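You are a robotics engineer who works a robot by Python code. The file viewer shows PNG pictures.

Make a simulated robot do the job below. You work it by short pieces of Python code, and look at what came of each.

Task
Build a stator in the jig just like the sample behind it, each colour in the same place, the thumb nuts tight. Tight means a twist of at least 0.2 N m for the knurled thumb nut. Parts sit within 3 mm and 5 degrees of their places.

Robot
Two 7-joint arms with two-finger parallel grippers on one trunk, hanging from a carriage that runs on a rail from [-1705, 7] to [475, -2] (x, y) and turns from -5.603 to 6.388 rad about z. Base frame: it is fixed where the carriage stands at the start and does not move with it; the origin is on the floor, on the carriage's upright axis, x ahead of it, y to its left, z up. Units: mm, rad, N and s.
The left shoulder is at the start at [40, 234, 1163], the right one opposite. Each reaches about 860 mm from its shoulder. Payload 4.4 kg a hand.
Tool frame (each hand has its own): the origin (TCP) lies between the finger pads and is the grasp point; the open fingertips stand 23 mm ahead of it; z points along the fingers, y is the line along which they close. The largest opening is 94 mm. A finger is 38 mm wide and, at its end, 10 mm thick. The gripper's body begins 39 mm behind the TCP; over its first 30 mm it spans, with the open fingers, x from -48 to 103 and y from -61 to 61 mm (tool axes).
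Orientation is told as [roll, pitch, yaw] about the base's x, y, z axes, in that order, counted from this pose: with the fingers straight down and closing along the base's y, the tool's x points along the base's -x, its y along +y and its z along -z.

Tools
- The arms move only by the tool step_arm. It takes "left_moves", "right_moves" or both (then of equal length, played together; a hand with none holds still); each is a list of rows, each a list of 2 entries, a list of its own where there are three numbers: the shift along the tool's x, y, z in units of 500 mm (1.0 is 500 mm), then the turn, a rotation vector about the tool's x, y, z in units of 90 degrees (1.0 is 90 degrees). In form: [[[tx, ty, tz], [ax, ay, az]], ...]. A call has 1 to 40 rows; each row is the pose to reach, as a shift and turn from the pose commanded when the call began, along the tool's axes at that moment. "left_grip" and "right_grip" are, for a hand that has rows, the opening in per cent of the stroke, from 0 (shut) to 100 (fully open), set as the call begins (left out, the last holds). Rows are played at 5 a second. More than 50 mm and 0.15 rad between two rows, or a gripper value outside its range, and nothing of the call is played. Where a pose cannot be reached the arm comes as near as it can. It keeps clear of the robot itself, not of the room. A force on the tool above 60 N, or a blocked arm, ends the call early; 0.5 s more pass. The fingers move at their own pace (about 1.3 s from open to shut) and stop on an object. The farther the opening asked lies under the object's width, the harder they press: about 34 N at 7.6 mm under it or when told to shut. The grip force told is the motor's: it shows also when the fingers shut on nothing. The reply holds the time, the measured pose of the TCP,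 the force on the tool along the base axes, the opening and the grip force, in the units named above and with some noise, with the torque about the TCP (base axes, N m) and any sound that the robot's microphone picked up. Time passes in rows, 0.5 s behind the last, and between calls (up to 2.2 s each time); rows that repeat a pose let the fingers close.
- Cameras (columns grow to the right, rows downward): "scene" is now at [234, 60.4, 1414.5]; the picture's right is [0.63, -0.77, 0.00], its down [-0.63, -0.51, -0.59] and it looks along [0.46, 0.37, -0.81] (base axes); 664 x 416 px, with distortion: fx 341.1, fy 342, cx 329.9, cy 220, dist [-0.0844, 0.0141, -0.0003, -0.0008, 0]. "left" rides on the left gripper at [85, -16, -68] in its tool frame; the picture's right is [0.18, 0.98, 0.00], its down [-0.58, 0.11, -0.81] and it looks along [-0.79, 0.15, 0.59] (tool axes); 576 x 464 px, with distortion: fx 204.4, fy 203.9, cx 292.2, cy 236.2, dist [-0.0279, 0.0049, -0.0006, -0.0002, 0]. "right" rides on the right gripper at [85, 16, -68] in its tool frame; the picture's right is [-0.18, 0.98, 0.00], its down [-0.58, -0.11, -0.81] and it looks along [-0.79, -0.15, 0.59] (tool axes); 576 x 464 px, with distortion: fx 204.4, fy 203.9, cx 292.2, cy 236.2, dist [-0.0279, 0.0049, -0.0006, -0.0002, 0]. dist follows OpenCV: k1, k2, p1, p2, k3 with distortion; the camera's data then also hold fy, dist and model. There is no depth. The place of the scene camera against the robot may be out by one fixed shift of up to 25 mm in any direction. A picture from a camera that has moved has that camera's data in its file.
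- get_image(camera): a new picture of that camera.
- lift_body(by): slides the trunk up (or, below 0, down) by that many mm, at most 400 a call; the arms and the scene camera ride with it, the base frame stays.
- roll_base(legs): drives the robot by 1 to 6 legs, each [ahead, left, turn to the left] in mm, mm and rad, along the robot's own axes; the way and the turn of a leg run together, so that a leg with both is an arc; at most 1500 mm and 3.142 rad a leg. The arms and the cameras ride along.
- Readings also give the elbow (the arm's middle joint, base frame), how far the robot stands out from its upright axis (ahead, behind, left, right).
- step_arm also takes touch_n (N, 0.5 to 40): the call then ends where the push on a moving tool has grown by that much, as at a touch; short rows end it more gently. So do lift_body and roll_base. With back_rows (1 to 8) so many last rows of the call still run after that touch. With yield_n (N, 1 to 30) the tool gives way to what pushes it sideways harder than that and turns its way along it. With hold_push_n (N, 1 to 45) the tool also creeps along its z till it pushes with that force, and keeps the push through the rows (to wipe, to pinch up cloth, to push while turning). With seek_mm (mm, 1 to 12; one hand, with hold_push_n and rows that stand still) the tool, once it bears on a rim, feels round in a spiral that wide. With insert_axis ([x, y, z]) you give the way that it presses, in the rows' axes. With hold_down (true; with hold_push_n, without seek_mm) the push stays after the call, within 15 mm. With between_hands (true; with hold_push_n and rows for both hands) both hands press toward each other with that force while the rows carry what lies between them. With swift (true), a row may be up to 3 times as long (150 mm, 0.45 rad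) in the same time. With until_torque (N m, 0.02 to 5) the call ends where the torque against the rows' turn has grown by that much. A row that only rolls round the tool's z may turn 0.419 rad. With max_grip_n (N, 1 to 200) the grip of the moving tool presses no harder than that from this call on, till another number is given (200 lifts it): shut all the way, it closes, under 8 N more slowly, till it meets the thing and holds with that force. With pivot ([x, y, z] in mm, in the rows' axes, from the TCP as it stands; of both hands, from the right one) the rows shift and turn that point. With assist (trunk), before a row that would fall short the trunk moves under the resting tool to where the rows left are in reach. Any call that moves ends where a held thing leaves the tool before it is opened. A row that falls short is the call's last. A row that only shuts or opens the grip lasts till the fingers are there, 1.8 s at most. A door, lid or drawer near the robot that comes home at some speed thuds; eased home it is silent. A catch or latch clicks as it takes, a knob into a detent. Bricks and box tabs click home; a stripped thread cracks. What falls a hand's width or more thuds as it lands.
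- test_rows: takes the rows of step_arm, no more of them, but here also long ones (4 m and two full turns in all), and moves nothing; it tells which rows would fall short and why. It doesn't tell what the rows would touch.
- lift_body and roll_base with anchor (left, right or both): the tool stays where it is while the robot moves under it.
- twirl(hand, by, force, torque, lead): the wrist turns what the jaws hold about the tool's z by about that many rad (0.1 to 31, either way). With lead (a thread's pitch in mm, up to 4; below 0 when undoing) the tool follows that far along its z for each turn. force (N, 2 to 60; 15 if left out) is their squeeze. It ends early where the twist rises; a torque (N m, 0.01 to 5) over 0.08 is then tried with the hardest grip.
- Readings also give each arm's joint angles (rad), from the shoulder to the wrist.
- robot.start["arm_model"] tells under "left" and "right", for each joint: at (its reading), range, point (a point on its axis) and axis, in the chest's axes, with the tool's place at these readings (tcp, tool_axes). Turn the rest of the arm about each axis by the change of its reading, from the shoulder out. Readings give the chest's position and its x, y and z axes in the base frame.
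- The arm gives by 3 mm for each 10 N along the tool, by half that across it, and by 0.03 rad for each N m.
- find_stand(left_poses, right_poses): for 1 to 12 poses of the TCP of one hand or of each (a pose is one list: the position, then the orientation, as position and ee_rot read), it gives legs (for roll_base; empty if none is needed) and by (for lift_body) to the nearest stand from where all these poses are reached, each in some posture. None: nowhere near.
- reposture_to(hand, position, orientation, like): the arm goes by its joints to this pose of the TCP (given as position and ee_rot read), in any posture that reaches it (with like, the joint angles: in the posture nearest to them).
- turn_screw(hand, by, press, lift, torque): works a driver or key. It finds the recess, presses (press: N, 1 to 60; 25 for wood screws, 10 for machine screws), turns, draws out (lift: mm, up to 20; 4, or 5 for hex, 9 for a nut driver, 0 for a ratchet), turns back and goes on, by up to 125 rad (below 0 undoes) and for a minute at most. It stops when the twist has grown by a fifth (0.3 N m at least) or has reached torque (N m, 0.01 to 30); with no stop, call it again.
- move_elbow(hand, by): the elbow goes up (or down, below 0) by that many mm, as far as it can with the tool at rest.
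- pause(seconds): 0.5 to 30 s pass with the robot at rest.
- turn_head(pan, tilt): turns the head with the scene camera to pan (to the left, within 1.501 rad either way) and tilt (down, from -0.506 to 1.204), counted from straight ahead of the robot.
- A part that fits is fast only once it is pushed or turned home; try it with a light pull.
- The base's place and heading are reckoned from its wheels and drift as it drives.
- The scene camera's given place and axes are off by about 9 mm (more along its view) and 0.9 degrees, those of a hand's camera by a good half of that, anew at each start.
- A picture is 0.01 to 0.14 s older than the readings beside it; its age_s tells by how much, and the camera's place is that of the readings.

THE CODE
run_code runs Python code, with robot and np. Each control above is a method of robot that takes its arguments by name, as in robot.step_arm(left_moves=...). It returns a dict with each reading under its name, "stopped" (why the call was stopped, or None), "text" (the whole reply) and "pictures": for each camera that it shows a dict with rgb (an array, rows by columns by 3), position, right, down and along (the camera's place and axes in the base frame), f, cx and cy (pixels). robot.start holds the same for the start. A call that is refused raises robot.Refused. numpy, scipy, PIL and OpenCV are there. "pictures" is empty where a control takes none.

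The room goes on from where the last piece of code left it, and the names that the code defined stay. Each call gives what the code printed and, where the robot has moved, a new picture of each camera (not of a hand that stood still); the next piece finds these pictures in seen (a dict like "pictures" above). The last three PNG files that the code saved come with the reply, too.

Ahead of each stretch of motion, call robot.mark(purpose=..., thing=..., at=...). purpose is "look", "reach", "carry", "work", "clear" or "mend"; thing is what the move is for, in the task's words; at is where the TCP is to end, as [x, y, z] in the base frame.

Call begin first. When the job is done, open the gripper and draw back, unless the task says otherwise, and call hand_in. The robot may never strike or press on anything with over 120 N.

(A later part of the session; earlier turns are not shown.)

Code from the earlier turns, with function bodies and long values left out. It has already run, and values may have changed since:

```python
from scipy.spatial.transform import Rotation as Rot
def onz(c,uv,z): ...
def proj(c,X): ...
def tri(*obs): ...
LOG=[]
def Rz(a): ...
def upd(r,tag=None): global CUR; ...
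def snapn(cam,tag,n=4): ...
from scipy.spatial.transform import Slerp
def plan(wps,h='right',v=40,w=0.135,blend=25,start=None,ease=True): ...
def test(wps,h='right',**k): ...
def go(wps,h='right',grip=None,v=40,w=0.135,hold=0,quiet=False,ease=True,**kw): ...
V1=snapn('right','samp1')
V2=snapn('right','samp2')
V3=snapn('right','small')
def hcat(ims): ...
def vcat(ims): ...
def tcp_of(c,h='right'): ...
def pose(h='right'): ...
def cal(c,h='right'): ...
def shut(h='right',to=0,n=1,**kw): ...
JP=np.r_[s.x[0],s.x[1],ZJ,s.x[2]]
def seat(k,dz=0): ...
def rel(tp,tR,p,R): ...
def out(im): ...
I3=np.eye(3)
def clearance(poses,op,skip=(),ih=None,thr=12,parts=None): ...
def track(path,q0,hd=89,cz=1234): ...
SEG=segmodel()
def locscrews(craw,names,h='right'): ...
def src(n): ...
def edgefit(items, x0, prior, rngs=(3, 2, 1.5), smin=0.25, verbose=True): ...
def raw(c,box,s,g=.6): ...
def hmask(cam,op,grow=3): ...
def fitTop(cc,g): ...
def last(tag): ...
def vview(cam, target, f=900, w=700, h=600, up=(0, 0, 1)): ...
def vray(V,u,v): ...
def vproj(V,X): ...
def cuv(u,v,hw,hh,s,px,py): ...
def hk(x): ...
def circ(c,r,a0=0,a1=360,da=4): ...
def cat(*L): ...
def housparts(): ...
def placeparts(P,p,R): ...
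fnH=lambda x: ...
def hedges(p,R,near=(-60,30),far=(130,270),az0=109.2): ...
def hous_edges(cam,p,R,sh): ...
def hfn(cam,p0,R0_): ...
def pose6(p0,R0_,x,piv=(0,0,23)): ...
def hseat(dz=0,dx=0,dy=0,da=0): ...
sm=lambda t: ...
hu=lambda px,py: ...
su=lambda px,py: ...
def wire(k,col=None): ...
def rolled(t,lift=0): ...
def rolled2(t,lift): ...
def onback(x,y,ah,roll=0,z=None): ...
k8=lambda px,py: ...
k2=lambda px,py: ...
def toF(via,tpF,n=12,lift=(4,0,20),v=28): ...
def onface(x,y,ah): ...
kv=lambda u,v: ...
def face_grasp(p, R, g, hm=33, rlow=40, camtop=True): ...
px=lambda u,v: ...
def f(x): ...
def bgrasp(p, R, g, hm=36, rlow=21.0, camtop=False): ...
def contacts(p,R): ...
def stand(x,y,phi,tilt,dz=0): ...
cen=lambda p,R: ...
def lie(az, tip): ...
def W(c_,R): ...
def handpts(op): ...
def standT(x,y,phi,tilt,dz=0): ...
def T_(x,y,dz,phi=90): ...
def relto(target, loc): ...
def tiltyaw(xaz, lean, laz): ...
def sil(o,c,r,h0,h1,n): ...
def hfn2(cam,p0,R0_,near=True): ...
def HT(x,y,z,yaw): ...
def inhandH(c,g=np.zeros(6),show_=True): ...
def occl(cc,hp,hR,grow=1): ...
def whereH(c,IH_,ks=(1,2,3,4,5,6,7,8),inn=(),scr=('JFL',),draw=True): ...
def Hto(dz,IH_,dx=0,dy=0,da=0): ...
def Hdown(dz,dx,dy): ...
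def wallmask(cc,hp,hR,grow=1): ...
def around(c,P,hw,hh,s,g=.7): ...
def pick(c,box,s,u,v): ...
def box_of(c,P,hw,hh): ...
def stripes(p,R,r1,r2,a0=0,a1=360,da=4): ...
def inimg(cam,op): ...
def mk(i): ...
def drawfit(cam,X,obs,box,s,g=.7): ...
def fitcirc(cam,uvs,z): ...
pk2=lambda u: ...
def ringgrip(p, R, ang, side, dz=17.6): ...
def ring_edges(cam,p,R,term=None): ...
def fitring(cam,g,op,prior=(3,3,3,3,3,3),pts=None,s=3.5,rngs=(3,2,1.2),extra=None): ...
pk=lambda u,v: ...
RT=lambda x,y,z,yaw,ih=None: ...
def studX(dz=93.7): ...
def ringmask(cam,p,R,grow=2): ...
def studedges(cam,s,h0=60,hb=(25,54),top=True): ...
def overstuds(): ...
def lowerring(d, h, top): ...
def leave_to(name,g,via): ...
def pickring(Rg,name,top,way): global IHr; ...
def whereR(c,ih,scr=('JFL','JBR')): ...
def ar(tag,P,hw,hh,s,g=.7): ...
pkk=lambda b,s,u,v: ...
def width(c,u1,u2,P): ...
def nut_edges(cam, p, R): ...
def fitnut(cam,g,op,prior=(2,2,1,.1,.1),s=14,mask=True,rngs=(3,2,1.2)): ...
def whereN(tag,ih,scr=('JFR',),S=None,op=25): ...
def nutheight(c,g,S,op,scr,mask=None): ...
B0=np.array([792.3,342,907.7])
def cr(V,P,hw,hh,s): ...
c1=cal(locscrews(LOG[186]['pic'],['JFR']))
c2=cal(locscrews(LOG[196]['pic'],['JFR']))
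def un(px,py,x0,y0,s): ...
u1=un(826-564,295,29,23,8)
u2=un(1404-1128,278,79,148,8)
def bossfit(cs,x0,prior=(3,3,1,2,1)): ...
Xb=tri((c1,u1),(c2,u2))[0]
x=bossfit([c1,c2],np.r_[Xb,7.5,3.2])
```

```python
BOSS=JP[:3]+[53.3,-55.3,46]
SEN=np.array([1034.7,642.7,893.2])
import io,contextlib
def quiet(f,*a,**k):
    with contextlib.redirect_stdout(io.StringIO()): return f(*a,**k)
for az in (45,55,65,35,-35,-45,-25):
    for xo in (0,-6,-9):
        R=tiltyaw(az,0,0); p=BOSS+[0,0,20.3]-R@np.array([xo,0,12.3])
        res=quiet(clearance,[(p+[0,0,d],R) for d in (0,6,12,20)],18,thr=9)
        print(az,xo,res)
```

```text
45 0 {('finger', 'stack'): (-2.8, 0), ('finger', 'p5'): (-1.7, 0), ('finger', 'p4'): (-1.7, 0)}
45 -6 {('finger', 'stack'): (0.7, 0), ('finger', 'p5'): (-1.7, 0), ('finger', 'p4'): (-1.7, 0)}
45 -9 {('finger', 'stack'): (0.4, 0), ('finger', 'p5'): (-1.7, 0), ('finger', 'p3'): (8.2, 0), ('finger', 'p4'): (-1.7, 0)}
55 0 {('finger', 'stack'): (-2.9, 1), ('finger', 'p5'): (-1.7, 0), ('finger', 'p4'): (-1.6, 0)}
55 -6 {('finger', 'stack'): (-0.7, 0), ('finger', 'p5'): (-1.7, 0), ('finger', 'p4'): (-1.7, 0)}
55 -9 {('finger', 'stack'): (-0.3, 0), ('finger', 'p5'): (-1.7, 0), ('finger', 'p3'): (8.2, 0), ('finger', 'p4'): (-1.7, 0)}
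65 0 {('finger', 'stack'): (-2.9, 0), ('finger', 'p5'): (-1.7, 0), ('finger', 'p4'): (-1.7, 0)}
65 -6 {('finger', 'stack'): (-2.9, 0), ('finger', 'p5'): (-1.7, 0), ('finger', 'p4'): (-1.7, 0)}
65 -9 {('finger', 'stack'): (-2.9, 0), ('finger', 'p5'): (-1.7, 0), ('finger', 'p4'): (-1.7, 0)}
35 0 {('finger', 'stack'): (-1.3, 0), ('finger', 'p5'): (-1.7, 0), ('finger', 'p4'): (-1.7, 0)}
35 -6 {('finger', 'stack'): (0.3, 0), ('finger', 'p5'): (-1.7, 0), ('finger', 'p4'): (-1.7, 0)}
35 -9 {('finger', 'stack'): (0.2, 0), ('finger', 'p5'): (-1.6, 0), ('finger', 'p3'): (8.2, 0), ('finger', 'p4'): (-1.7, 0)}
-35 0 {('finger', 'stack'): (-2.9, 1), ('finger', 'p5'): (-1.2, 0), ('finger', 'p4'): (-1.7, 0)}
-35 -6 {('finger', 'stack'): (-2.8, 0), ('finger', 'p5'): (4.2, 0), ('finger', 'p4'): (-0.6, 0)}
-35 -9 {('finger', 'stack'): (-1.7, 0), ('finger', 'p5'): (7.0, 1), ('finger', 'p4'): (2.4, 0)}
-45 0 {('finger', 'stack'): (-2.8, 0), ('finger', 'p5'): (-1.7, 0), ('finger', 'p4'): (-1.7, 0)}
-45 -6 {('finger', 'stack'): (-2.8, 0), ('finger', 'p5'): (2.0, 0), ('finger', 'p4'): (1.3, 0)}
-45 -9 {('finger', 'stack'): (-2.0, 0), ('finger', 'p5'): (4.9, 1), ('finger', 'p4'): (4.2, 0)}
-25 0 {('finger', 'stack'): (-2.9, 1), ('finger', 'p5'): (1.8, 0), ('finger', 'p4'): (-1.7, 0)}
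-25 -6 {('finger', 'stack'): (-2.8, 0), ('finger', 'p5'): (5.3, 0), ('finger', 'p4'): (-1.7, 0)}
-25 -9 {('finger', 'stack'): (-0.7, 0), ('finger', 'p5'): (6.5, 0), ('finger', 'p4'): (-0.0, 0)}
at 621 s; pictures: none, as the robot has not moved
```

```python
for q in SEG: print(np.round(q['V'].min(0),1),np.round(q['V'].max(0),1))
print(seat(4))
for dep in (7,8):
  for az in (45,38,-35,-45,-55):
    for xo in (-7,-10,-12):
        R=tiltyaw(az,0,0); p=BOSS+[0,0,20.3]-R@np.array([xo,0,24.3-dep])
        res=quiet(clearance,[(p+[0,0,d],R) for d in (0,6,12,20)],18,thr=9)
        print(dep,az,xo,res)
```

```text
[  8.9 -15.9   8.1] [17.5 15.9 47.4]
[-11.6  -9.4   8.1] [-9.   9.4 47.4]
[ -7.5 -10.6   1. ] [ 7.4 10.6 53.8]
[-9.  -8.2  0. ] [-7.5  8.2 57.3]
[  7.4 -12.4   0. ] [ 8.9 12.4 57.3]
[  8.9 -13.9  47.4] [15.3 13.9 57.3]
(array([777.89, 373.76, 861.71]), array([[ 0.86,  0.5 ,  0.  ],
       [-0.5 ,  0.86, -0.  ],
       [-0.  ,  0.  ,  1.  ]]))
7 45 -7 {('finger', 'stack'): (2.1, 0), ('finger', 'p5'): (3.3, 0), ('finger', 'p4'): (3.3, 0)}
7 45 -10 {('finger', 'stack'): (2.1, 0), ('finger', 'p5'): (3.3, 0), ('finger', 'p3'): (8.0, 0), ('finger', 'p4'): (3.3, 0)}
7 45 -12 {('finger', 'stack'): (2.1, 0), ('finger', 'p5'): (3.3, 0), ('finger', 'p3'): (6.4, 0), ('finger', 'p4'): (3.3, 0)}
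7 38 -7 {('finger', 'stack'): (2.1, 0), ('finger', 'p5'): (3.3, 0), ('finger', 'p4'): (3.3, 0)}
7 38 -10 {('finger', 'stack'): (2.1, 0), ('finger', 'p5'): (3.3, 0), ('finger', 'p3'): (8.4, 0), ('finger', 'p4'): (3.3, 0)}
7 38 -12 {('finger', 'stack'): (2.1, 0), ('finger', 'p5'): (3.3, 0), ('finger', 'p3'): (6.9, 0), ('finger', 'p4'): (3.3, 0)}
7 -35 -7 {('finger', 'stack'): (0.6, 3), ('finger', 'p5'): (5.2, 0), ('finger', 'p4'): (3.3, 0)}
7 -35 -10 {('finger', 'stack'): (2.2, 0), ('finger', 'p5'): (7.9, 0), ('finger', 'p4'): (3.4, 0)}
7 -35 -12 {('finger', 'stack'): (2.2, 0), ('finger', 'p4'): (5.4, 0)}
7 -45 -7 {('finger', 'stack'): (0.9, 0), ('finger', 'p5'): (3.3, 0), ('finger', 'p4'): (3.3, 0)}
7 -45 -10 {('finger', 'stack'): (2.1, 0), ('finger', 'p5'): (5.9, 0), ('finger', 'p4'): (5.2, 0)}
7 -45 -12 {('finger', 'stack'): (2.2, 0), ('finger', 'p5'): (7.8, 0), ('finger', 'p4'): (7.1, 0)}
7 -55 -7 {('finger', 'stack'): (2.0, 3), ('finger', 'p5'): (3.3, 0), ('finger', 'p4'): (4.5, 0)}
7 -55 -10 {('finger', 'stack'): (2.2, 0), ('finger', 'p5'): (4.0, 0), ('finger', 'p4'): (7.2, 0)}
7 -55 -12 {('finger', 'stack'): (2.2, 0), ('finger', 'p5'): (6.0, 0)}
8 45 -7 {('finger', 'stack'): (1.1, 0), ('finger', 'p5'): (2.3, 0), ('finger', 'p4'): (2.3, 0)}
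8 45 -10 {('finger', 'stack'): (1.1, 0), ('finger', 'p5'): (2.3, 0), ('finger', 'p3'): (8.0, 0), ('finger', 'p4'): (2.3, 0)}
8 45 -12 {('finger', 'stack'): (1.1, 0), ('finger', 'p5'): (2.3, 0), ('finger', 'p3'): (6.4, 0), ('finger', 'p4'): (2.3, 0)}
8 38 -7 {('finger', 'stack'): (1.1, 0), ('finger', 'p5'): (2.3, 0), ('finger', 'p4'): (2.3, 0)}
8 38 -10 {('finger', 'stack'): (1.1, 0), ('finger', 'p5'): (2.3, 0), ('finger', 'p3'): (8.4, 0), ('finger', 'p4'): (2.3, 0)}
8 38 -12 {('finger', 'stack'): (1.1, 0), ('finger', 'p5'): (2.3, 0), ('finger', 'p3'): (6.9, 0), ('finger', 'p4'): (2.3, 0)}
8 -35 -7 {('finger', 'stack'): (0.6, 3), ('finger', 'p5'): (5.2, 0), ('finger', 'p4'): (2.3, 0)}
8 -35 -10 {('finger', 'stack'): (1.2, 0), ('finger', 'p5'): (7.9, 0), ('finger', 'p4'): (3.4, 0)}
8 -35 -12 {('finger', 'stack'): (1.2, 0), ('finger', 'p4'): (5.4, 0)}
8 -45 -7 {('finger', 'stack'): (0.9, 0), ('finger', 'p5'): (3.0, 0), ('finger', 'p4'): (2.3, 0)}
8 -45 -10 {('finger', 'stack'): (1.2, 0), ('finger', 'p5'): (5.9, 0), ('finger', 'p4'): (5.2, 0)}
8 -45 -12 {('finger', 'stack'): (1.2, 0), ('finger', 'p5'): (7.8, 0), ('finger', 'p4'): (7.1, 0)}
8 -55 -7 {('finger', 'stack'): (1.2, 0), ('finger', 'p5'): (2.3, 0), ('finger', 'p4'): (4.5, 0)}
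8 -55 -10 {('finger', 'stack'): (1.2, 0), ('finger', 'p5'): (4.0, 0), ('finger', 'p4'): (7.2, 0)}
8 -55 -12 {('finger', 'stack'): (1.2, 0), ('finger', 'p5'): (6.0, 0)}
at 621 s; pictures: none, as the robot has not moved
```

```python
IHs=(np.array([-8,0,16.8]),None)
Rs_=tiltyaw(55,0,0); Gs=SEN-Rs_@IHs[0]
p,R=pose()
wps=[(p+[0,0,26],R,25),(np.array([760,430,1010]),tiltyaw(105,0,0)),(np.array([960,570,975]),tiltyaw(68,0,0)),(Gs+[0,0,24],Rs_,28)]
path=plan(wps); T=track(path+[(Gs,Rs_)],CUR['right_joint angles'],113.2,1318); print(T[::2]); print(T[-1])
test(wps+[(Gs,Rs_)]); clearance(path[2:],38,thr=25)
```

```text
[[   0.14    1.21   -0.62    2.37   -2.16    1.53    0.75    0.   1173.45]
 [   0.07    1.42   -0.56    2.37   -2.03    1.36    0.84    0.02 1249.32]
 [   0.05    1.7    -0.66    2.25   -1.88    1.01    0.9     0.02 1349.06]
 [   0.06    1.75   -0.72    2.03   -1.72    0.9     0.83    0.01 1364.53]
 [   0.07    1.71   -0.73    1.77   -1.56    0.9     0.74    0.01 1349.66]
 [   0.11    1.59   -0.68    1.47   -1.48    1.      0.66    0.02 1308.81]
 [   0.24    1.42   -0.64    1.18   -1.56    1.15    0.58    0.02 1250.93]
 [   0.47    1.24   -0.65    0.82   -1.69    1.26    0.44    0.04 1203.59]
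 [   0.55    1.14   -0.67    0.63   -1.74    1.24    0.35    0.02 1183.09]]
[   0.55    1.14   -0.67    0.63   -1.74    1.24    0.35    0.02 1183.09]
17 rows: every row is in reach
{('finger', 'housing'): (24.2, 0), ('finger', 'sensor'): (17.5, 13)}
at 621 s; pictures: scene
```

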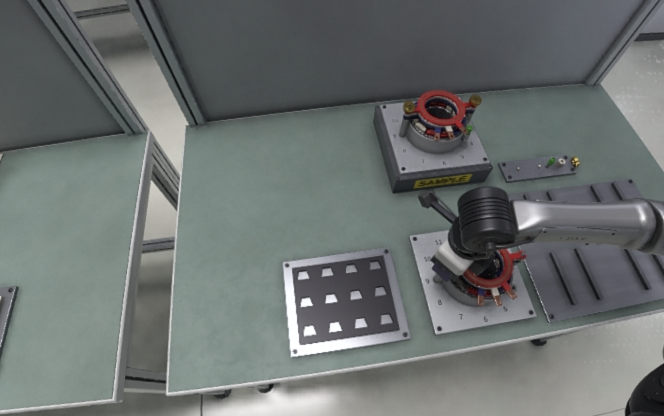

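```python
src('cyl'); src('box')
def dense(path,n=4,start=None):
    P=[start or pose()]+list(path); o=[]
    for (a,A),(b,B) in zip(P,P[1:]):
        S=Slerp([0,1],Rot.from_matrix([A,B]))
        for t in np.arange(1,n+1)/n: o.append((a+(b-a)*t,S(t).as_matrix()))
    return o
wps[0]=(p+[0,0,30],R,22)
path=plan(wps)
for a,A in dense(path[:3],3): print(np.round(a-p,1))
```

```text
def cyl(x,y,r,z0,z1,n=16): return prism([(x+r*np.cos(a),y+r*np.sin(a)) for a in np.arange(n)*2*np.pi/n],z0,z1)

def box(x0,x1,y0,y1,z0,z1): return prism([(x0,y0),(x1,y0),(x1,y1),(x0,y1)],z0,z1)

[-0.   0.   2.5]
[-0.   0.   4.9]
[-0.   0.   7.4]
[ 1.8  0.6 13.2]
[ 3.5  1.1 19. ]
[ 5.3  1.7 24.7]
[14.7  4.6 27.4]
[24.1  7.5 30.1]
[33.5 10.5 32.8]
at 621 s; pictures: none, as the robot has not moved
```

```python
robot.mark(purpose='reach',thing='sensor',at=[float(x) for x in Gs])
r=go(wps); print(r['right_elbow'],r['chest position'])
c=snapn('right','Spre',6)
out(raw(c,(130,60,450,280),5,.7))
```

```text
t 625.0 stop None p [1040.2, 647.9, 934.5] rot [-0.001, -0.006, -2.183] F [0.1, 0.5, -1.0] T [-0.02, -0.03, -0.01] open 38.3 0.0 q [0.475, 1.185, -0.541, 0.742, -1.78, 1.304, 0.407]
   ["right joints allow a turn about the tool's z of: [2.618, -3.316]"]
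[948.6, 349.8, 1192.4] [471.2, -1.6, 1318.0]
at 625 s; pictures: scene, right, o217.png
```

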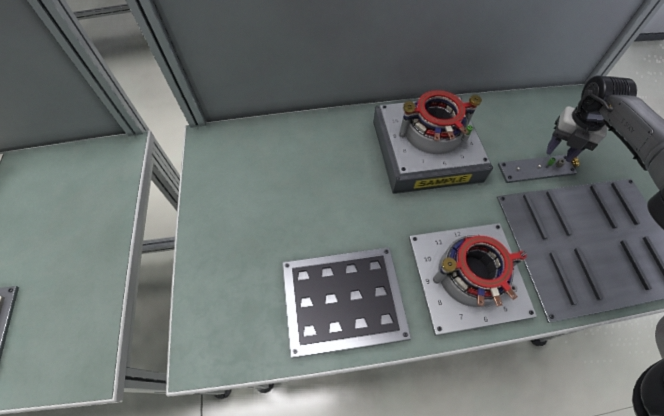

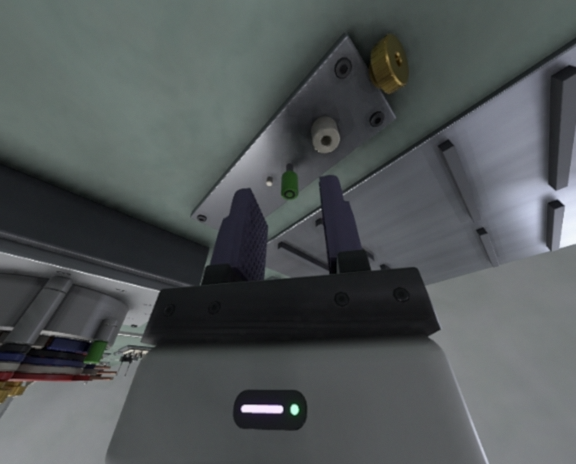

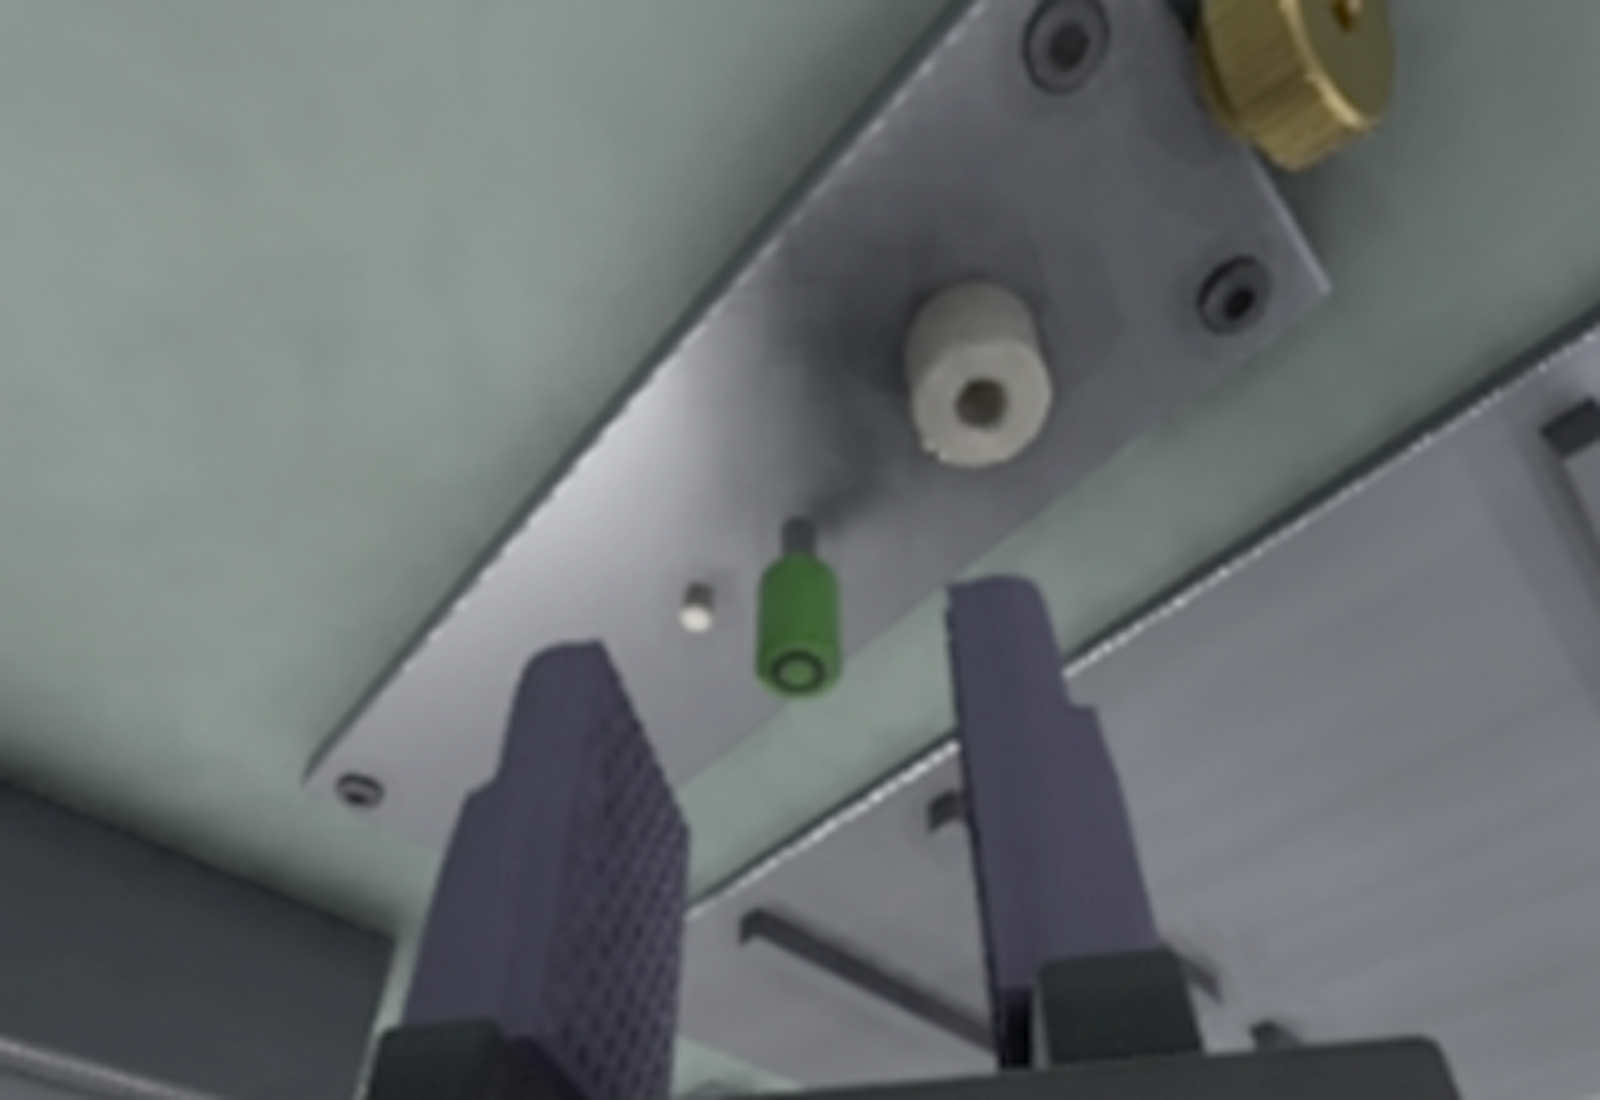

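```python
l=locscrews(c,['NBR','NFR','NBL']); cS=cal(l)
SR,SH,STR,STH=6.0,20.0,2.6,14.0
def sens_edges(cam,p,R,r=6.0,h=20.0,tr=2.6,th=14.0,tip=True):
    o=R.T@(np.array(cam['position'])-p); az=np.degrees(np.arctan2(o[1],o[0]))
    L=[circ([0,0,-.4],r-.1,az+100,az+261,16),circ([0,0,-h+.4],r-.1,az-80,az-30,16),circ([0,0,-h+.4],r-.1,az+32,az+81,16),sil(o,[0,0],r,-h+2,-2,8)]
    if tip: L+=[sil(o,[0,0],tr,-h-th+1.5,-h-th+5,3),circ([0,0,-h-th+.3],tr,az-60,az+61,30)]
    return cat(*L)
def ringcentre(cam,P):
    # centre of the dark ring printed on the sensor's top
    u=proj(cam,P); g=cam['rgb'][...,1].astype(float); best=None
    from scipy.ndimage import map_coordinates as mc
    def sc(d):
        X=proj(cam,circ(P,3.4,0,360,15)[0])+d; return mc(g,X[:,::-1].T,order=3).mean()
    D=[(sc(np.array([a,b])),a,b) for a in np.arange(-2.5,2.6,.5) for b in np.arange(-2.5,2.6,.5)]; _,a,b=min(D)
    from scipy.optimize import minimize
    return u+minimize(sc,[a,b],method='Nelder-Mead',options=dict(xatol=.02,fatol=.01)).x
u=ringcentre(cS,SEN); print(u,onz(cS,u,893.3)); uv3=ringcentre(V3,SEN); print(tri((cS,u),(V3,uv3)))
def fn(x): X,T=sens_edges(cS,x[:3],I3,x[3],x[4],x[5],x[6]); return X+x[:3],T
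x,obs=edgefit([(cS,fn,None)],np.r_[onz(cS,u,893.3),6,20,2.6,14],(1,1,.3,.5,1,.5,1),rngs=(2,1.5,1.2))
uu=u.round().astype(int); im1=drawfit(cS,fn(x)[0],obs[0],(uu[0]-20,uu[1]-38,uu[0]+20,uu[1]+12),18)
out(hcat([im1,ar(l,[1119,644.6,864],36,40,12)]))
```

```text
screws shift [ 1.35  1.42 -0.1 ] [ 0.14  0.04 -0.17  0.03  0.01 -0.01]
[289.2  193.98] [1034.24  642.26  893.3 ]
(array([1034.33,  642.04,  893.12]), [array([ 0.3, -0.1]), array([0.2, 0.1])])
edgefit [1035.12  643.12  893.24    6.06   17.75    2.72   14.01] n 46 med|r| 0.05
 (np.int64(353), np.int64(35), np.int64(425), np.int64(115)) 12
at 625 s; pictures: o218.png
```

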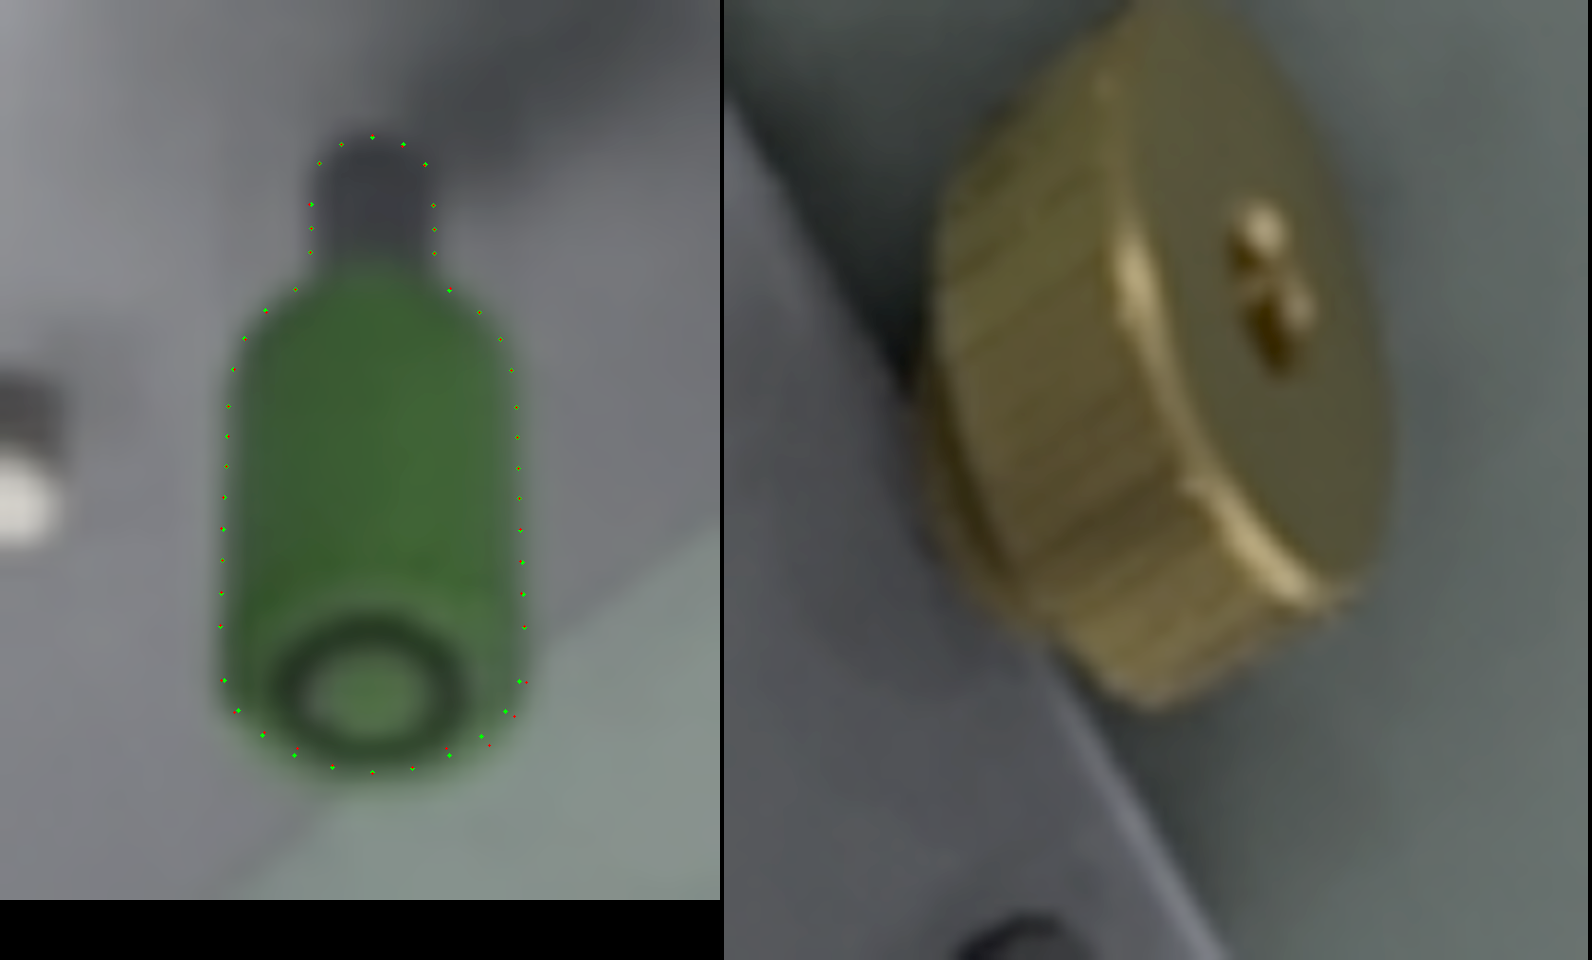

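```python
SEN=np.array([1034.3,642.2,893.2]); Gs=SEN-Rs_@IHs[0]
tp,tR=relto((Gs,Rs_),tcp_of(l)); print(tp-pose()[0])
r=go([(tp,tR,12)],grip=22,hold=1)
c=snapn('right','Sat',6); l=locscrews(c,['NBR','NFR']); cS2=cal(l)
u=ringcentre(cS2,SEN); Ps=onz(cS2,u,893.2); print(Ps,rel(*tcp_of(l),Ps,I3)[0], tri((cS2,u),(cS,ringcentre(cS,SEN)),(V3,uv3)))
out(raw(c,(235,150,345,270),9,.7))
```

```text
[ -1.35   1.38 -25.27]
t 626.0 stop None p [1037.8, 648.6, 909.7] rot [-0.004, 0.003, -2.182] F [-0.8, -0.8, 0.4] T [0.0, 0.01, -0.01] open 22.4 0.0 q [0.508, 1.127, -0.557, 0.651, -1.806, 1.262, 0.36]
   ["right joints allow a turn about the tool's z of: [2.618, -3.316]"]
screws shift [-0.27 -0.11 -0.27] [ 0.07 -0.1  -0.08  0.13]
[1033.75  642.34  893.2 ] [-8.51 -0.28 16.84] (array([1034.14,  642.21,  893.15]), [array([ 0.6, -0.3]), array([0.1, 0.1]), array([0.5, 0.3])])
at 626 s; pictures: scene, right, o219.png
```

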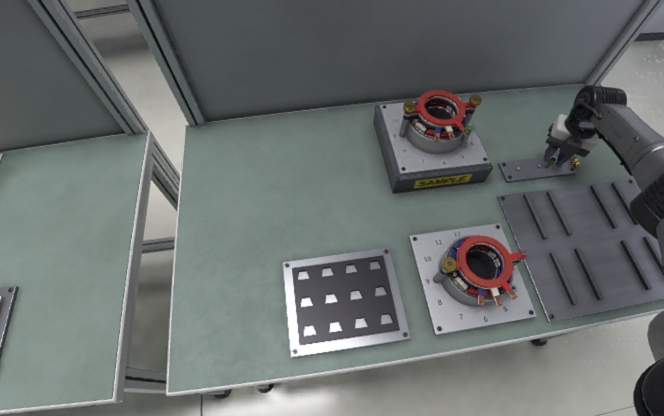

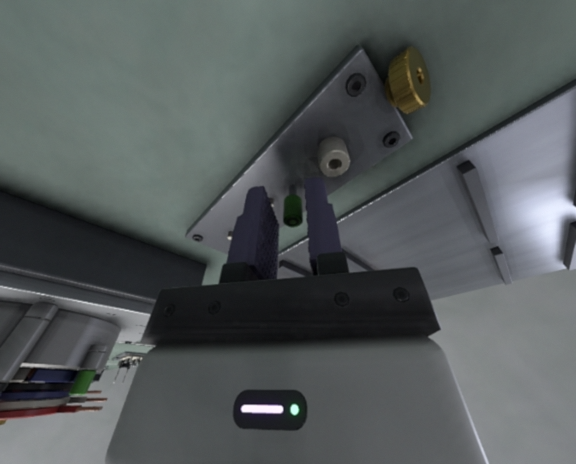

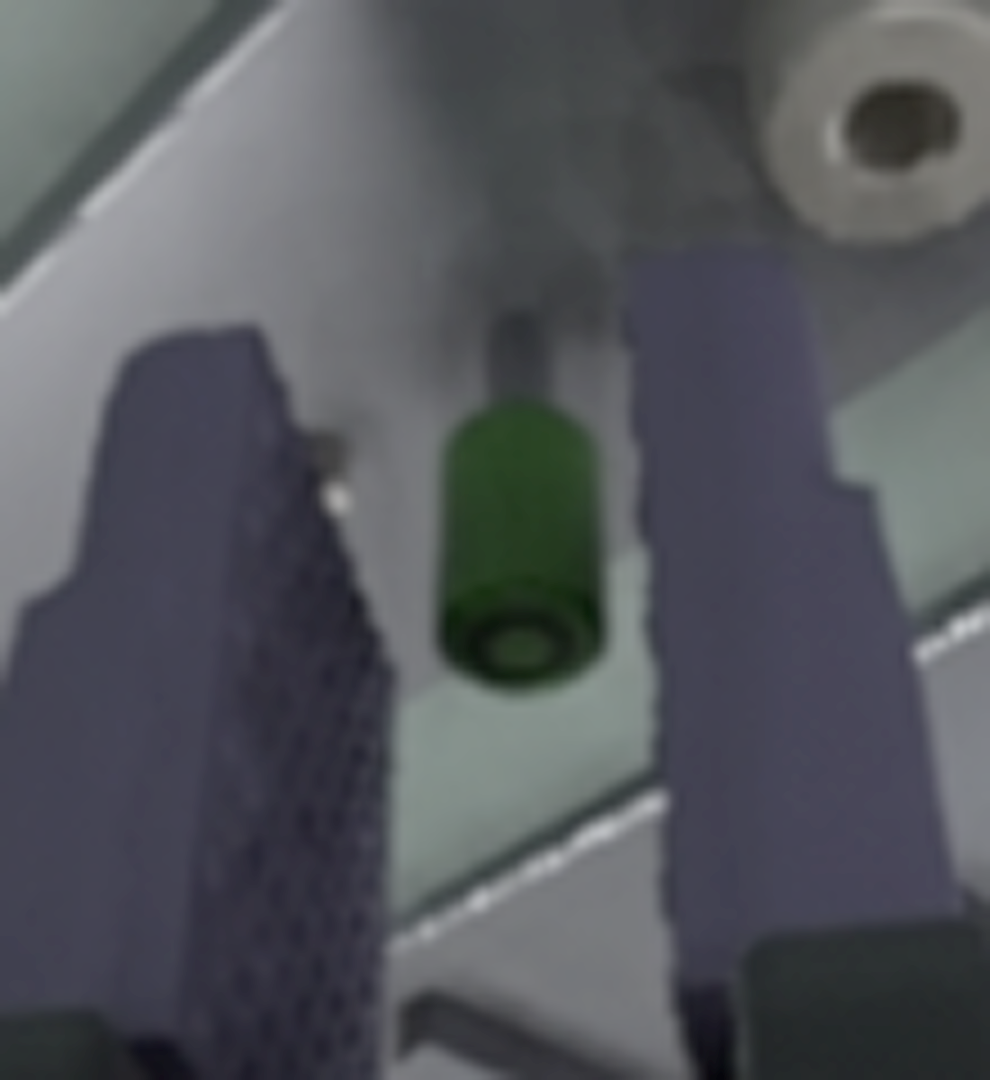

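```python
r=shut(max_grip_n=25)
c=snapn('right','Sgrip',6); l=locscrews(c,['NBR','NFR']); cS3=cal(l)
u=ringcentre(cS3,SEN); Ps=onz(cS3,u,893.2); print(Ps,rel(*tcp_of(l),Ps,I3)[0])
out(raw(c,(255,160,335,250),12,.55))
```

```text
t 627.4 stop None p [1037.9, 648.6, 909.7] rot [-0.004, 0.003, -2.182] F [0.3, 0.1, -0.2] T [0.01, 0.01, 0.0] open 11.1 20.4 q [0.506, 1.127, -0.555, 0.651, -1.806, 1.262, 0.36]
   ["right joints allow a turn about the tool's z of: [2.618, -3.316]"]
screws shift [-0.27 -0.1  -0.42] [ 0.18 -0.2  -0.22  0.24]
[1032.78  644.16  893.2 ] [-7.67 -2.09 17.07]
at 627 s; pictures: scene, right, o220.png
```

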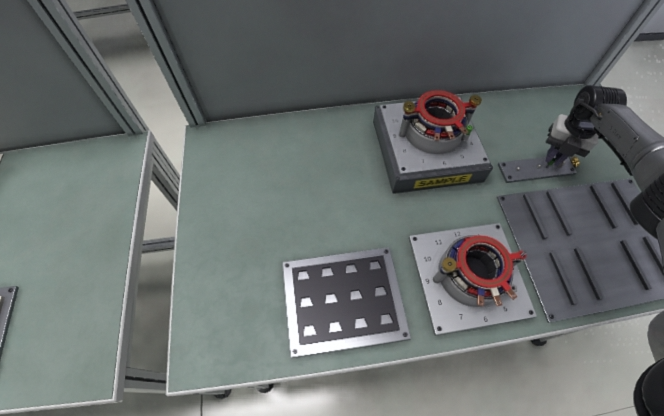

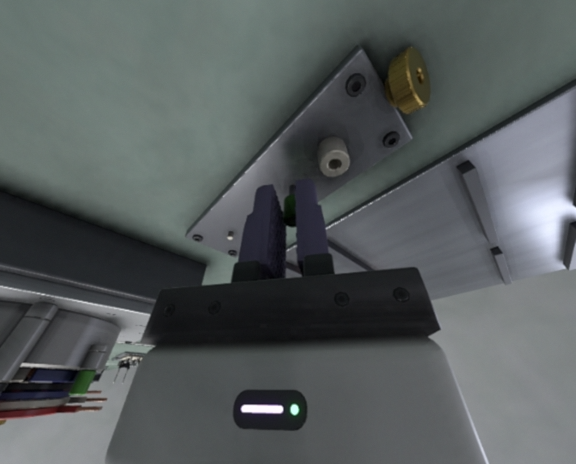

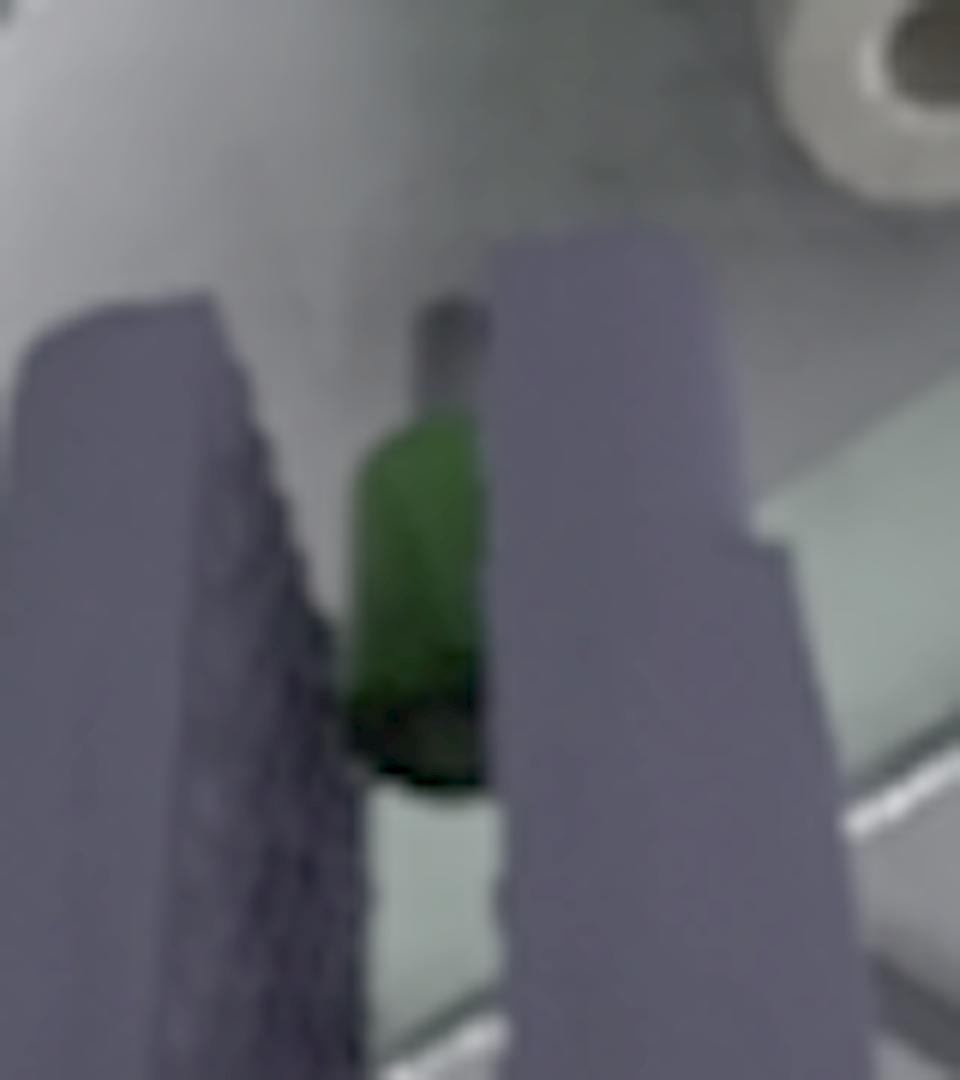

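```python
Rl=tcp_of(l)[1]
IHs=(np.array([-8.3,0.0,16.85]),Rl.T@I3)     # top centre, axes
print(Rot.from_matrix(IHs[1]@Rl).as_rotvec(), IHs[1][:,2])
TIP=IHs[0]+IHs[1]@[0,0,-33.7]
Rb=tiltyaw(42,0,0); Gb=BOSS+[0,0,4]-Rb@TIP; print(Gb)
p,R=pose()
wps=[(p+[0,-3,24],R,20),(np.array([1030,540,958]),tiltyaw(52,0,0)),(np.array([930,385,975]),tiltyaw(45,0,0)),(Gb+[45,-8,8],Rb),(Gb+[0,0,1],Rb,18)]
path=plan(wps); T=track(path,CUR['right_joint angles'],113.2,1318); print(T[::3]); print(T[-1])
test(wps); clearance(dense(path,2),12,skip=('sensor',),thr=15)
for a,A in path: print(np.round(a+A@TIP,0),end='')
```

```text
[0. 0. 0.] [ 0.01 -0.   -1.  ]
[796.79 347.84 962.26]
[[   0.49    1.14   -0.55    0.68   -1.8     1.26    0.38    0.01 1180.7 ]
 [   0.03    1.53   -0.63    1.21   -1.38    0.99    0.65    0.06 1283.71]
 [  -0.06    1.86   -0.95    1.71   -1.25    0.56    0.93    0.02 1398.12]
 [  -0.08    1.99   -1.09    2.1    -1.8     0.37    1.63    0.09 1442.17]
 [   0.1     1.87   -1.16    2.36   -2.25    0.66    2.17    0.02 1400.76]
 [   0.13    1.76   -1.09    2.39   -2.25    0.81    2.22    0.   1364.33]]
[   0.13    1.76   -1.09    2.39   -2.25    0.81    2.22    0.   1364.33]
16 rows: every row is in reach
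{('finger', 'stack'): (7.2, 31)}
[1034.  642.  865.][1033.  634.  880.][1031.  605.  891.][1028.  569.  899.][1021.  533.  907.][1003.  501.  911.][983. 469. 915.][962. 438. 918.][942. 406. 921.][918. 379. 923.][886. 359. 922.][853. 343. 921.][828. 336. 918.][810. 339. 916.][796. 341. 914.][791. 342. 913.]
at 627 s; pictures: scene
```

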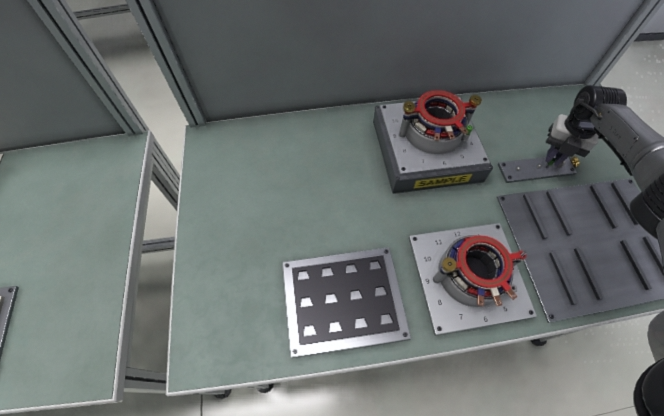

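```python
robot.mark(purpose='carry',thing='sensor',at=[float(x) for x in Gb-[0,0,18]])
r=go(wps,v=34); print(r['right_elbow'],r['chest position'])
c=snapn('right','Sov',6)
out(raw(c,(255,140,335,250),10,.6))
```

```text
t 631.4 stop None p [797.2, 348.3, 963.2] rot [0.002, -0.002, -2.408] F [-0.3, 0.3, -0.3] T [0.01, -0.03, 0.0] open 11.1 20.1 q [-1.047, 2.459, -0.506, 2.389, -0.342, -0.435, 0.737]
   ["right joints allow a turn about the tool's z of: [3.84, -4.014]"]
[799.0, 462.3, 1433.3] [471.7, -0.8, 1317.5]
at 631 s; pictures: scene, right, o221.png
```

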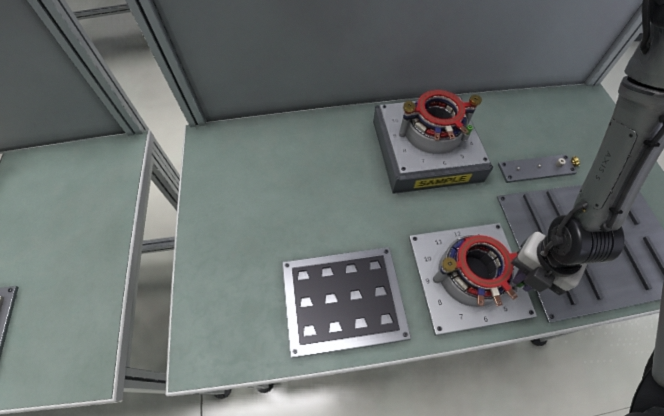

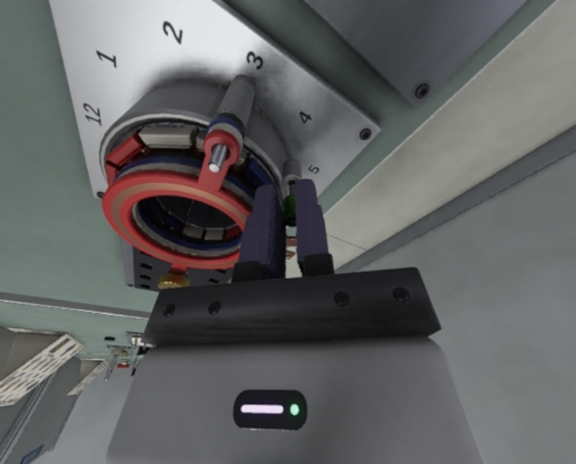

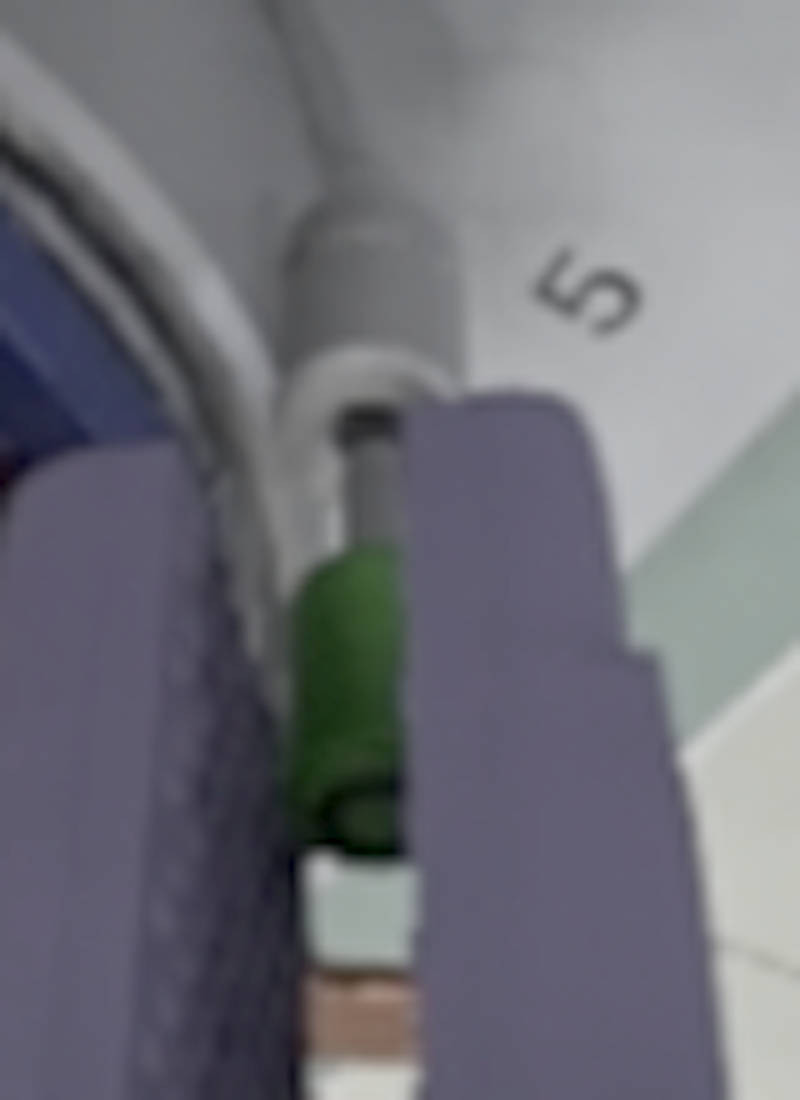

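```python
l=locscrews(c,['JFR','JBL'][:1]); cB=cal(l)
Rr,im2=fitring(cB,(JP[:3]+[-.7,-.6,81.2],Rz(JP[3])),12,prior=(2,2,1,.2,.2,.5),s=4); print('ring',Rr[0]-JP[:3])
tipw=tcp_of(l)[0]+tcp_of(l)[1]@TIP; print('tip',tipw-BOSS)
def bossfit2(cams,x0,ops):
    items=[]
    for cam,op in zip(cams,ops):
        o=np.array(cam['position']); az=np.degrees(np.arctan2(*(o-BOSS)[[1,0]]))
        if op is None: fn=lambda x:cat(circ(x[:3]-[0,0,1],8.0,0,360,10),circ(x[:3]-[0,0,1],2.96,0,360,20))
        else: fn=lambda x,o=o,az=az:cat(sil(o,x[:2],8.0,x[2]-15,x[2]-3,6),circ(x[:3]-[0,0,1],2.96,az-80,az+81,20),circ(x[:3]-[0,0,.5],7.6,az-70,az+71,14))
        items.append((cam,fn,None if op is None else hmask(cam,op,1)))
    x,obs=edgefit(items,x0,(2,2,1),rngs=(2,1.5,1.2)); ims=[]
    for (cam,fn,m),o in zip(items,obs):
        u=proj(cam,x[:3]).round().astype(int); ims.append(drawfit(cam,fn(x)[0],o,(u[0]-22,u[1]-28,u[0]+22,u[1]+22),16))
    return x,hcat(ims)
x,im=bossfit2([cB],BOSS,[11.5]); print(x-BOSS, 'tip-boss in tool',tcp_of(l)[1].T@(tipw-x)); 
x2,im3=bossfit2([cB,c1],BOSS,[11.5,None]); print(x2-BOSS,tcp_of(l)[1].T@(tipw-x2)); out(im3)
print(proj(cB,circ(tipw+[0,0,.3],2.7,42-60,42+61,30)[0]))
```

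```text
screws shift [-0.22  0.25 -0.09] [0.02 0.  ]
edgefit [ 0.03  0.53  0.59 -0.25 -0.39 -0.02] n 149 med|r| 0.17
ring [-0.67 -0.07 81.79]
tip [1.7  1.2  5.98]
edgefit [790.46 342.58 906.85] n 23 med|r| 0.36
[-0.1   0.49 -0.86] tip-boss in tool [ 1.79  0.72 -6.84]
edgefit [791.89 343.05 910.24] n 75 med|r| 0.22
[1.33 0.96 2.53] [ 0.42  0.09 -3.45]
[[295.05 185.1 ]
 [293.49 184.27]
 [291.59 184.17]
 [289.87 184.84]
 [288.82 186.08]]
at 631 s; pictures: o222.png
```

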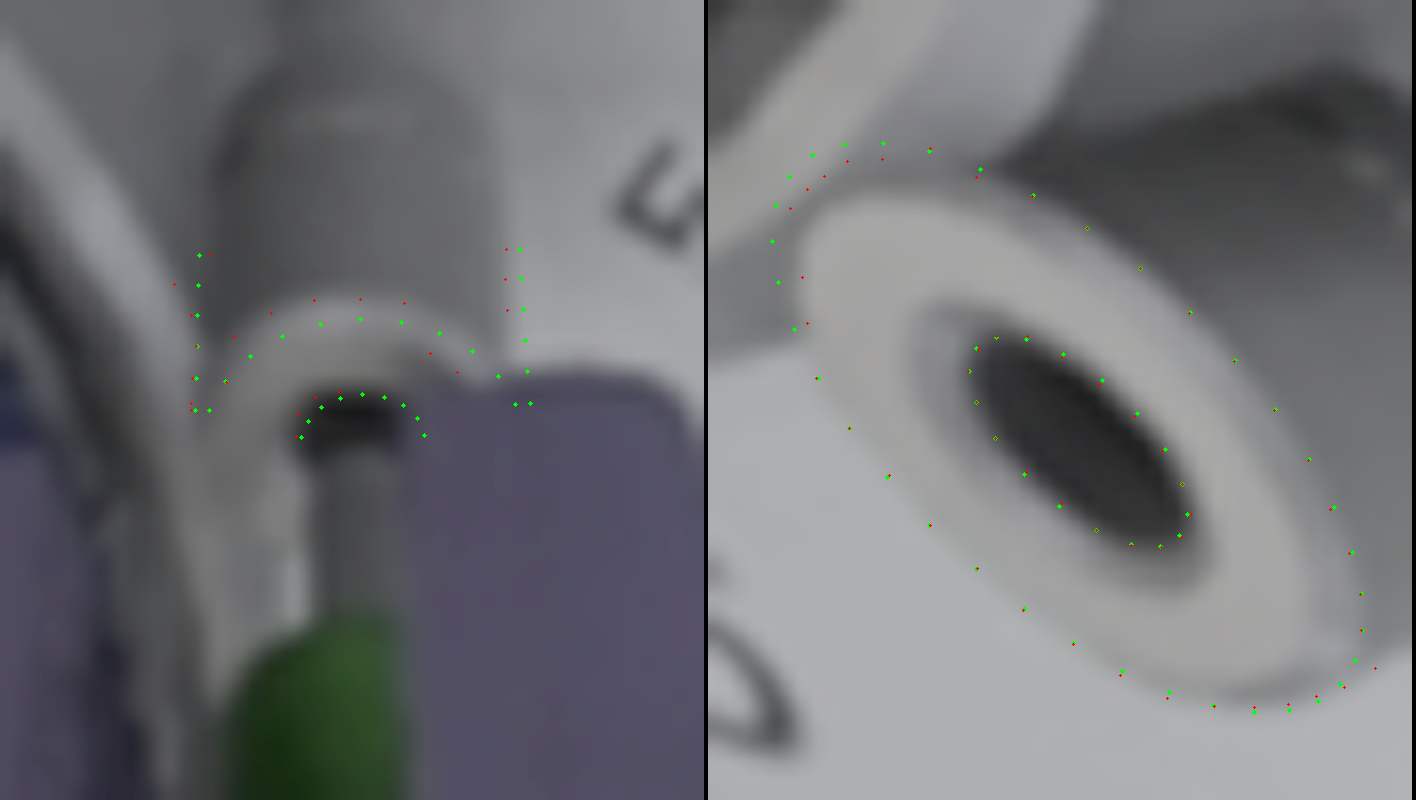

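```python
p,R=pose(); d=R@np.array([-1.3,-0.6,0]); z=np.array([0,0,-1.])
robot.mark(purpose='carry',thing='sensor',at=[float(x) for x in p+d+20*z])
r=go([(p+d+2*z,R,2),(p+d+9*z,R,2.5),(p+d+21*z,R,3)],ease=False,touch_n=4)
c=snapn('right','Sin',6); l=locscrews(c,['JFR']); tipw=tcp_of(l)[0]+tcp_of(l)[1]@TIP; print('tip',tipw-BOSS, pose()[0]-p)
out(raw(c,(255,140,335,250),10,.6))
```

```text
t 633.5 stop stopped in row 8 (right hand): the force on the tool changed by as much as was asked; the commanded pose now lies on the row's line, as far along as the tool got p [796.4, 348.3, 949.4] rot [0.002, -0.002, -2.408] F [-0.3, 0.5, -1.9] T [0.0, 0.03, 0.04] open 11.0 20.6 q [-1.045, 2.368, -0.452, 2.367, -0.147, -0.429, 0.504]
   ["right joints allow a turn about the tool's z of: [3.84, -3.84]", "stopped in row 8 (right hand): the force on the tool changed by as much as was asked; the commanded pose now lies on the row's line, as far along as the tool got"]
screws shift [ 0.38 -0.94  0.49] [-0.07 -0.03]
tip [ 0.5   0.89 -6.92] [ -0.51  -1.55 -12.32]
at 633 s; pictures: scene, right, o223.png
```

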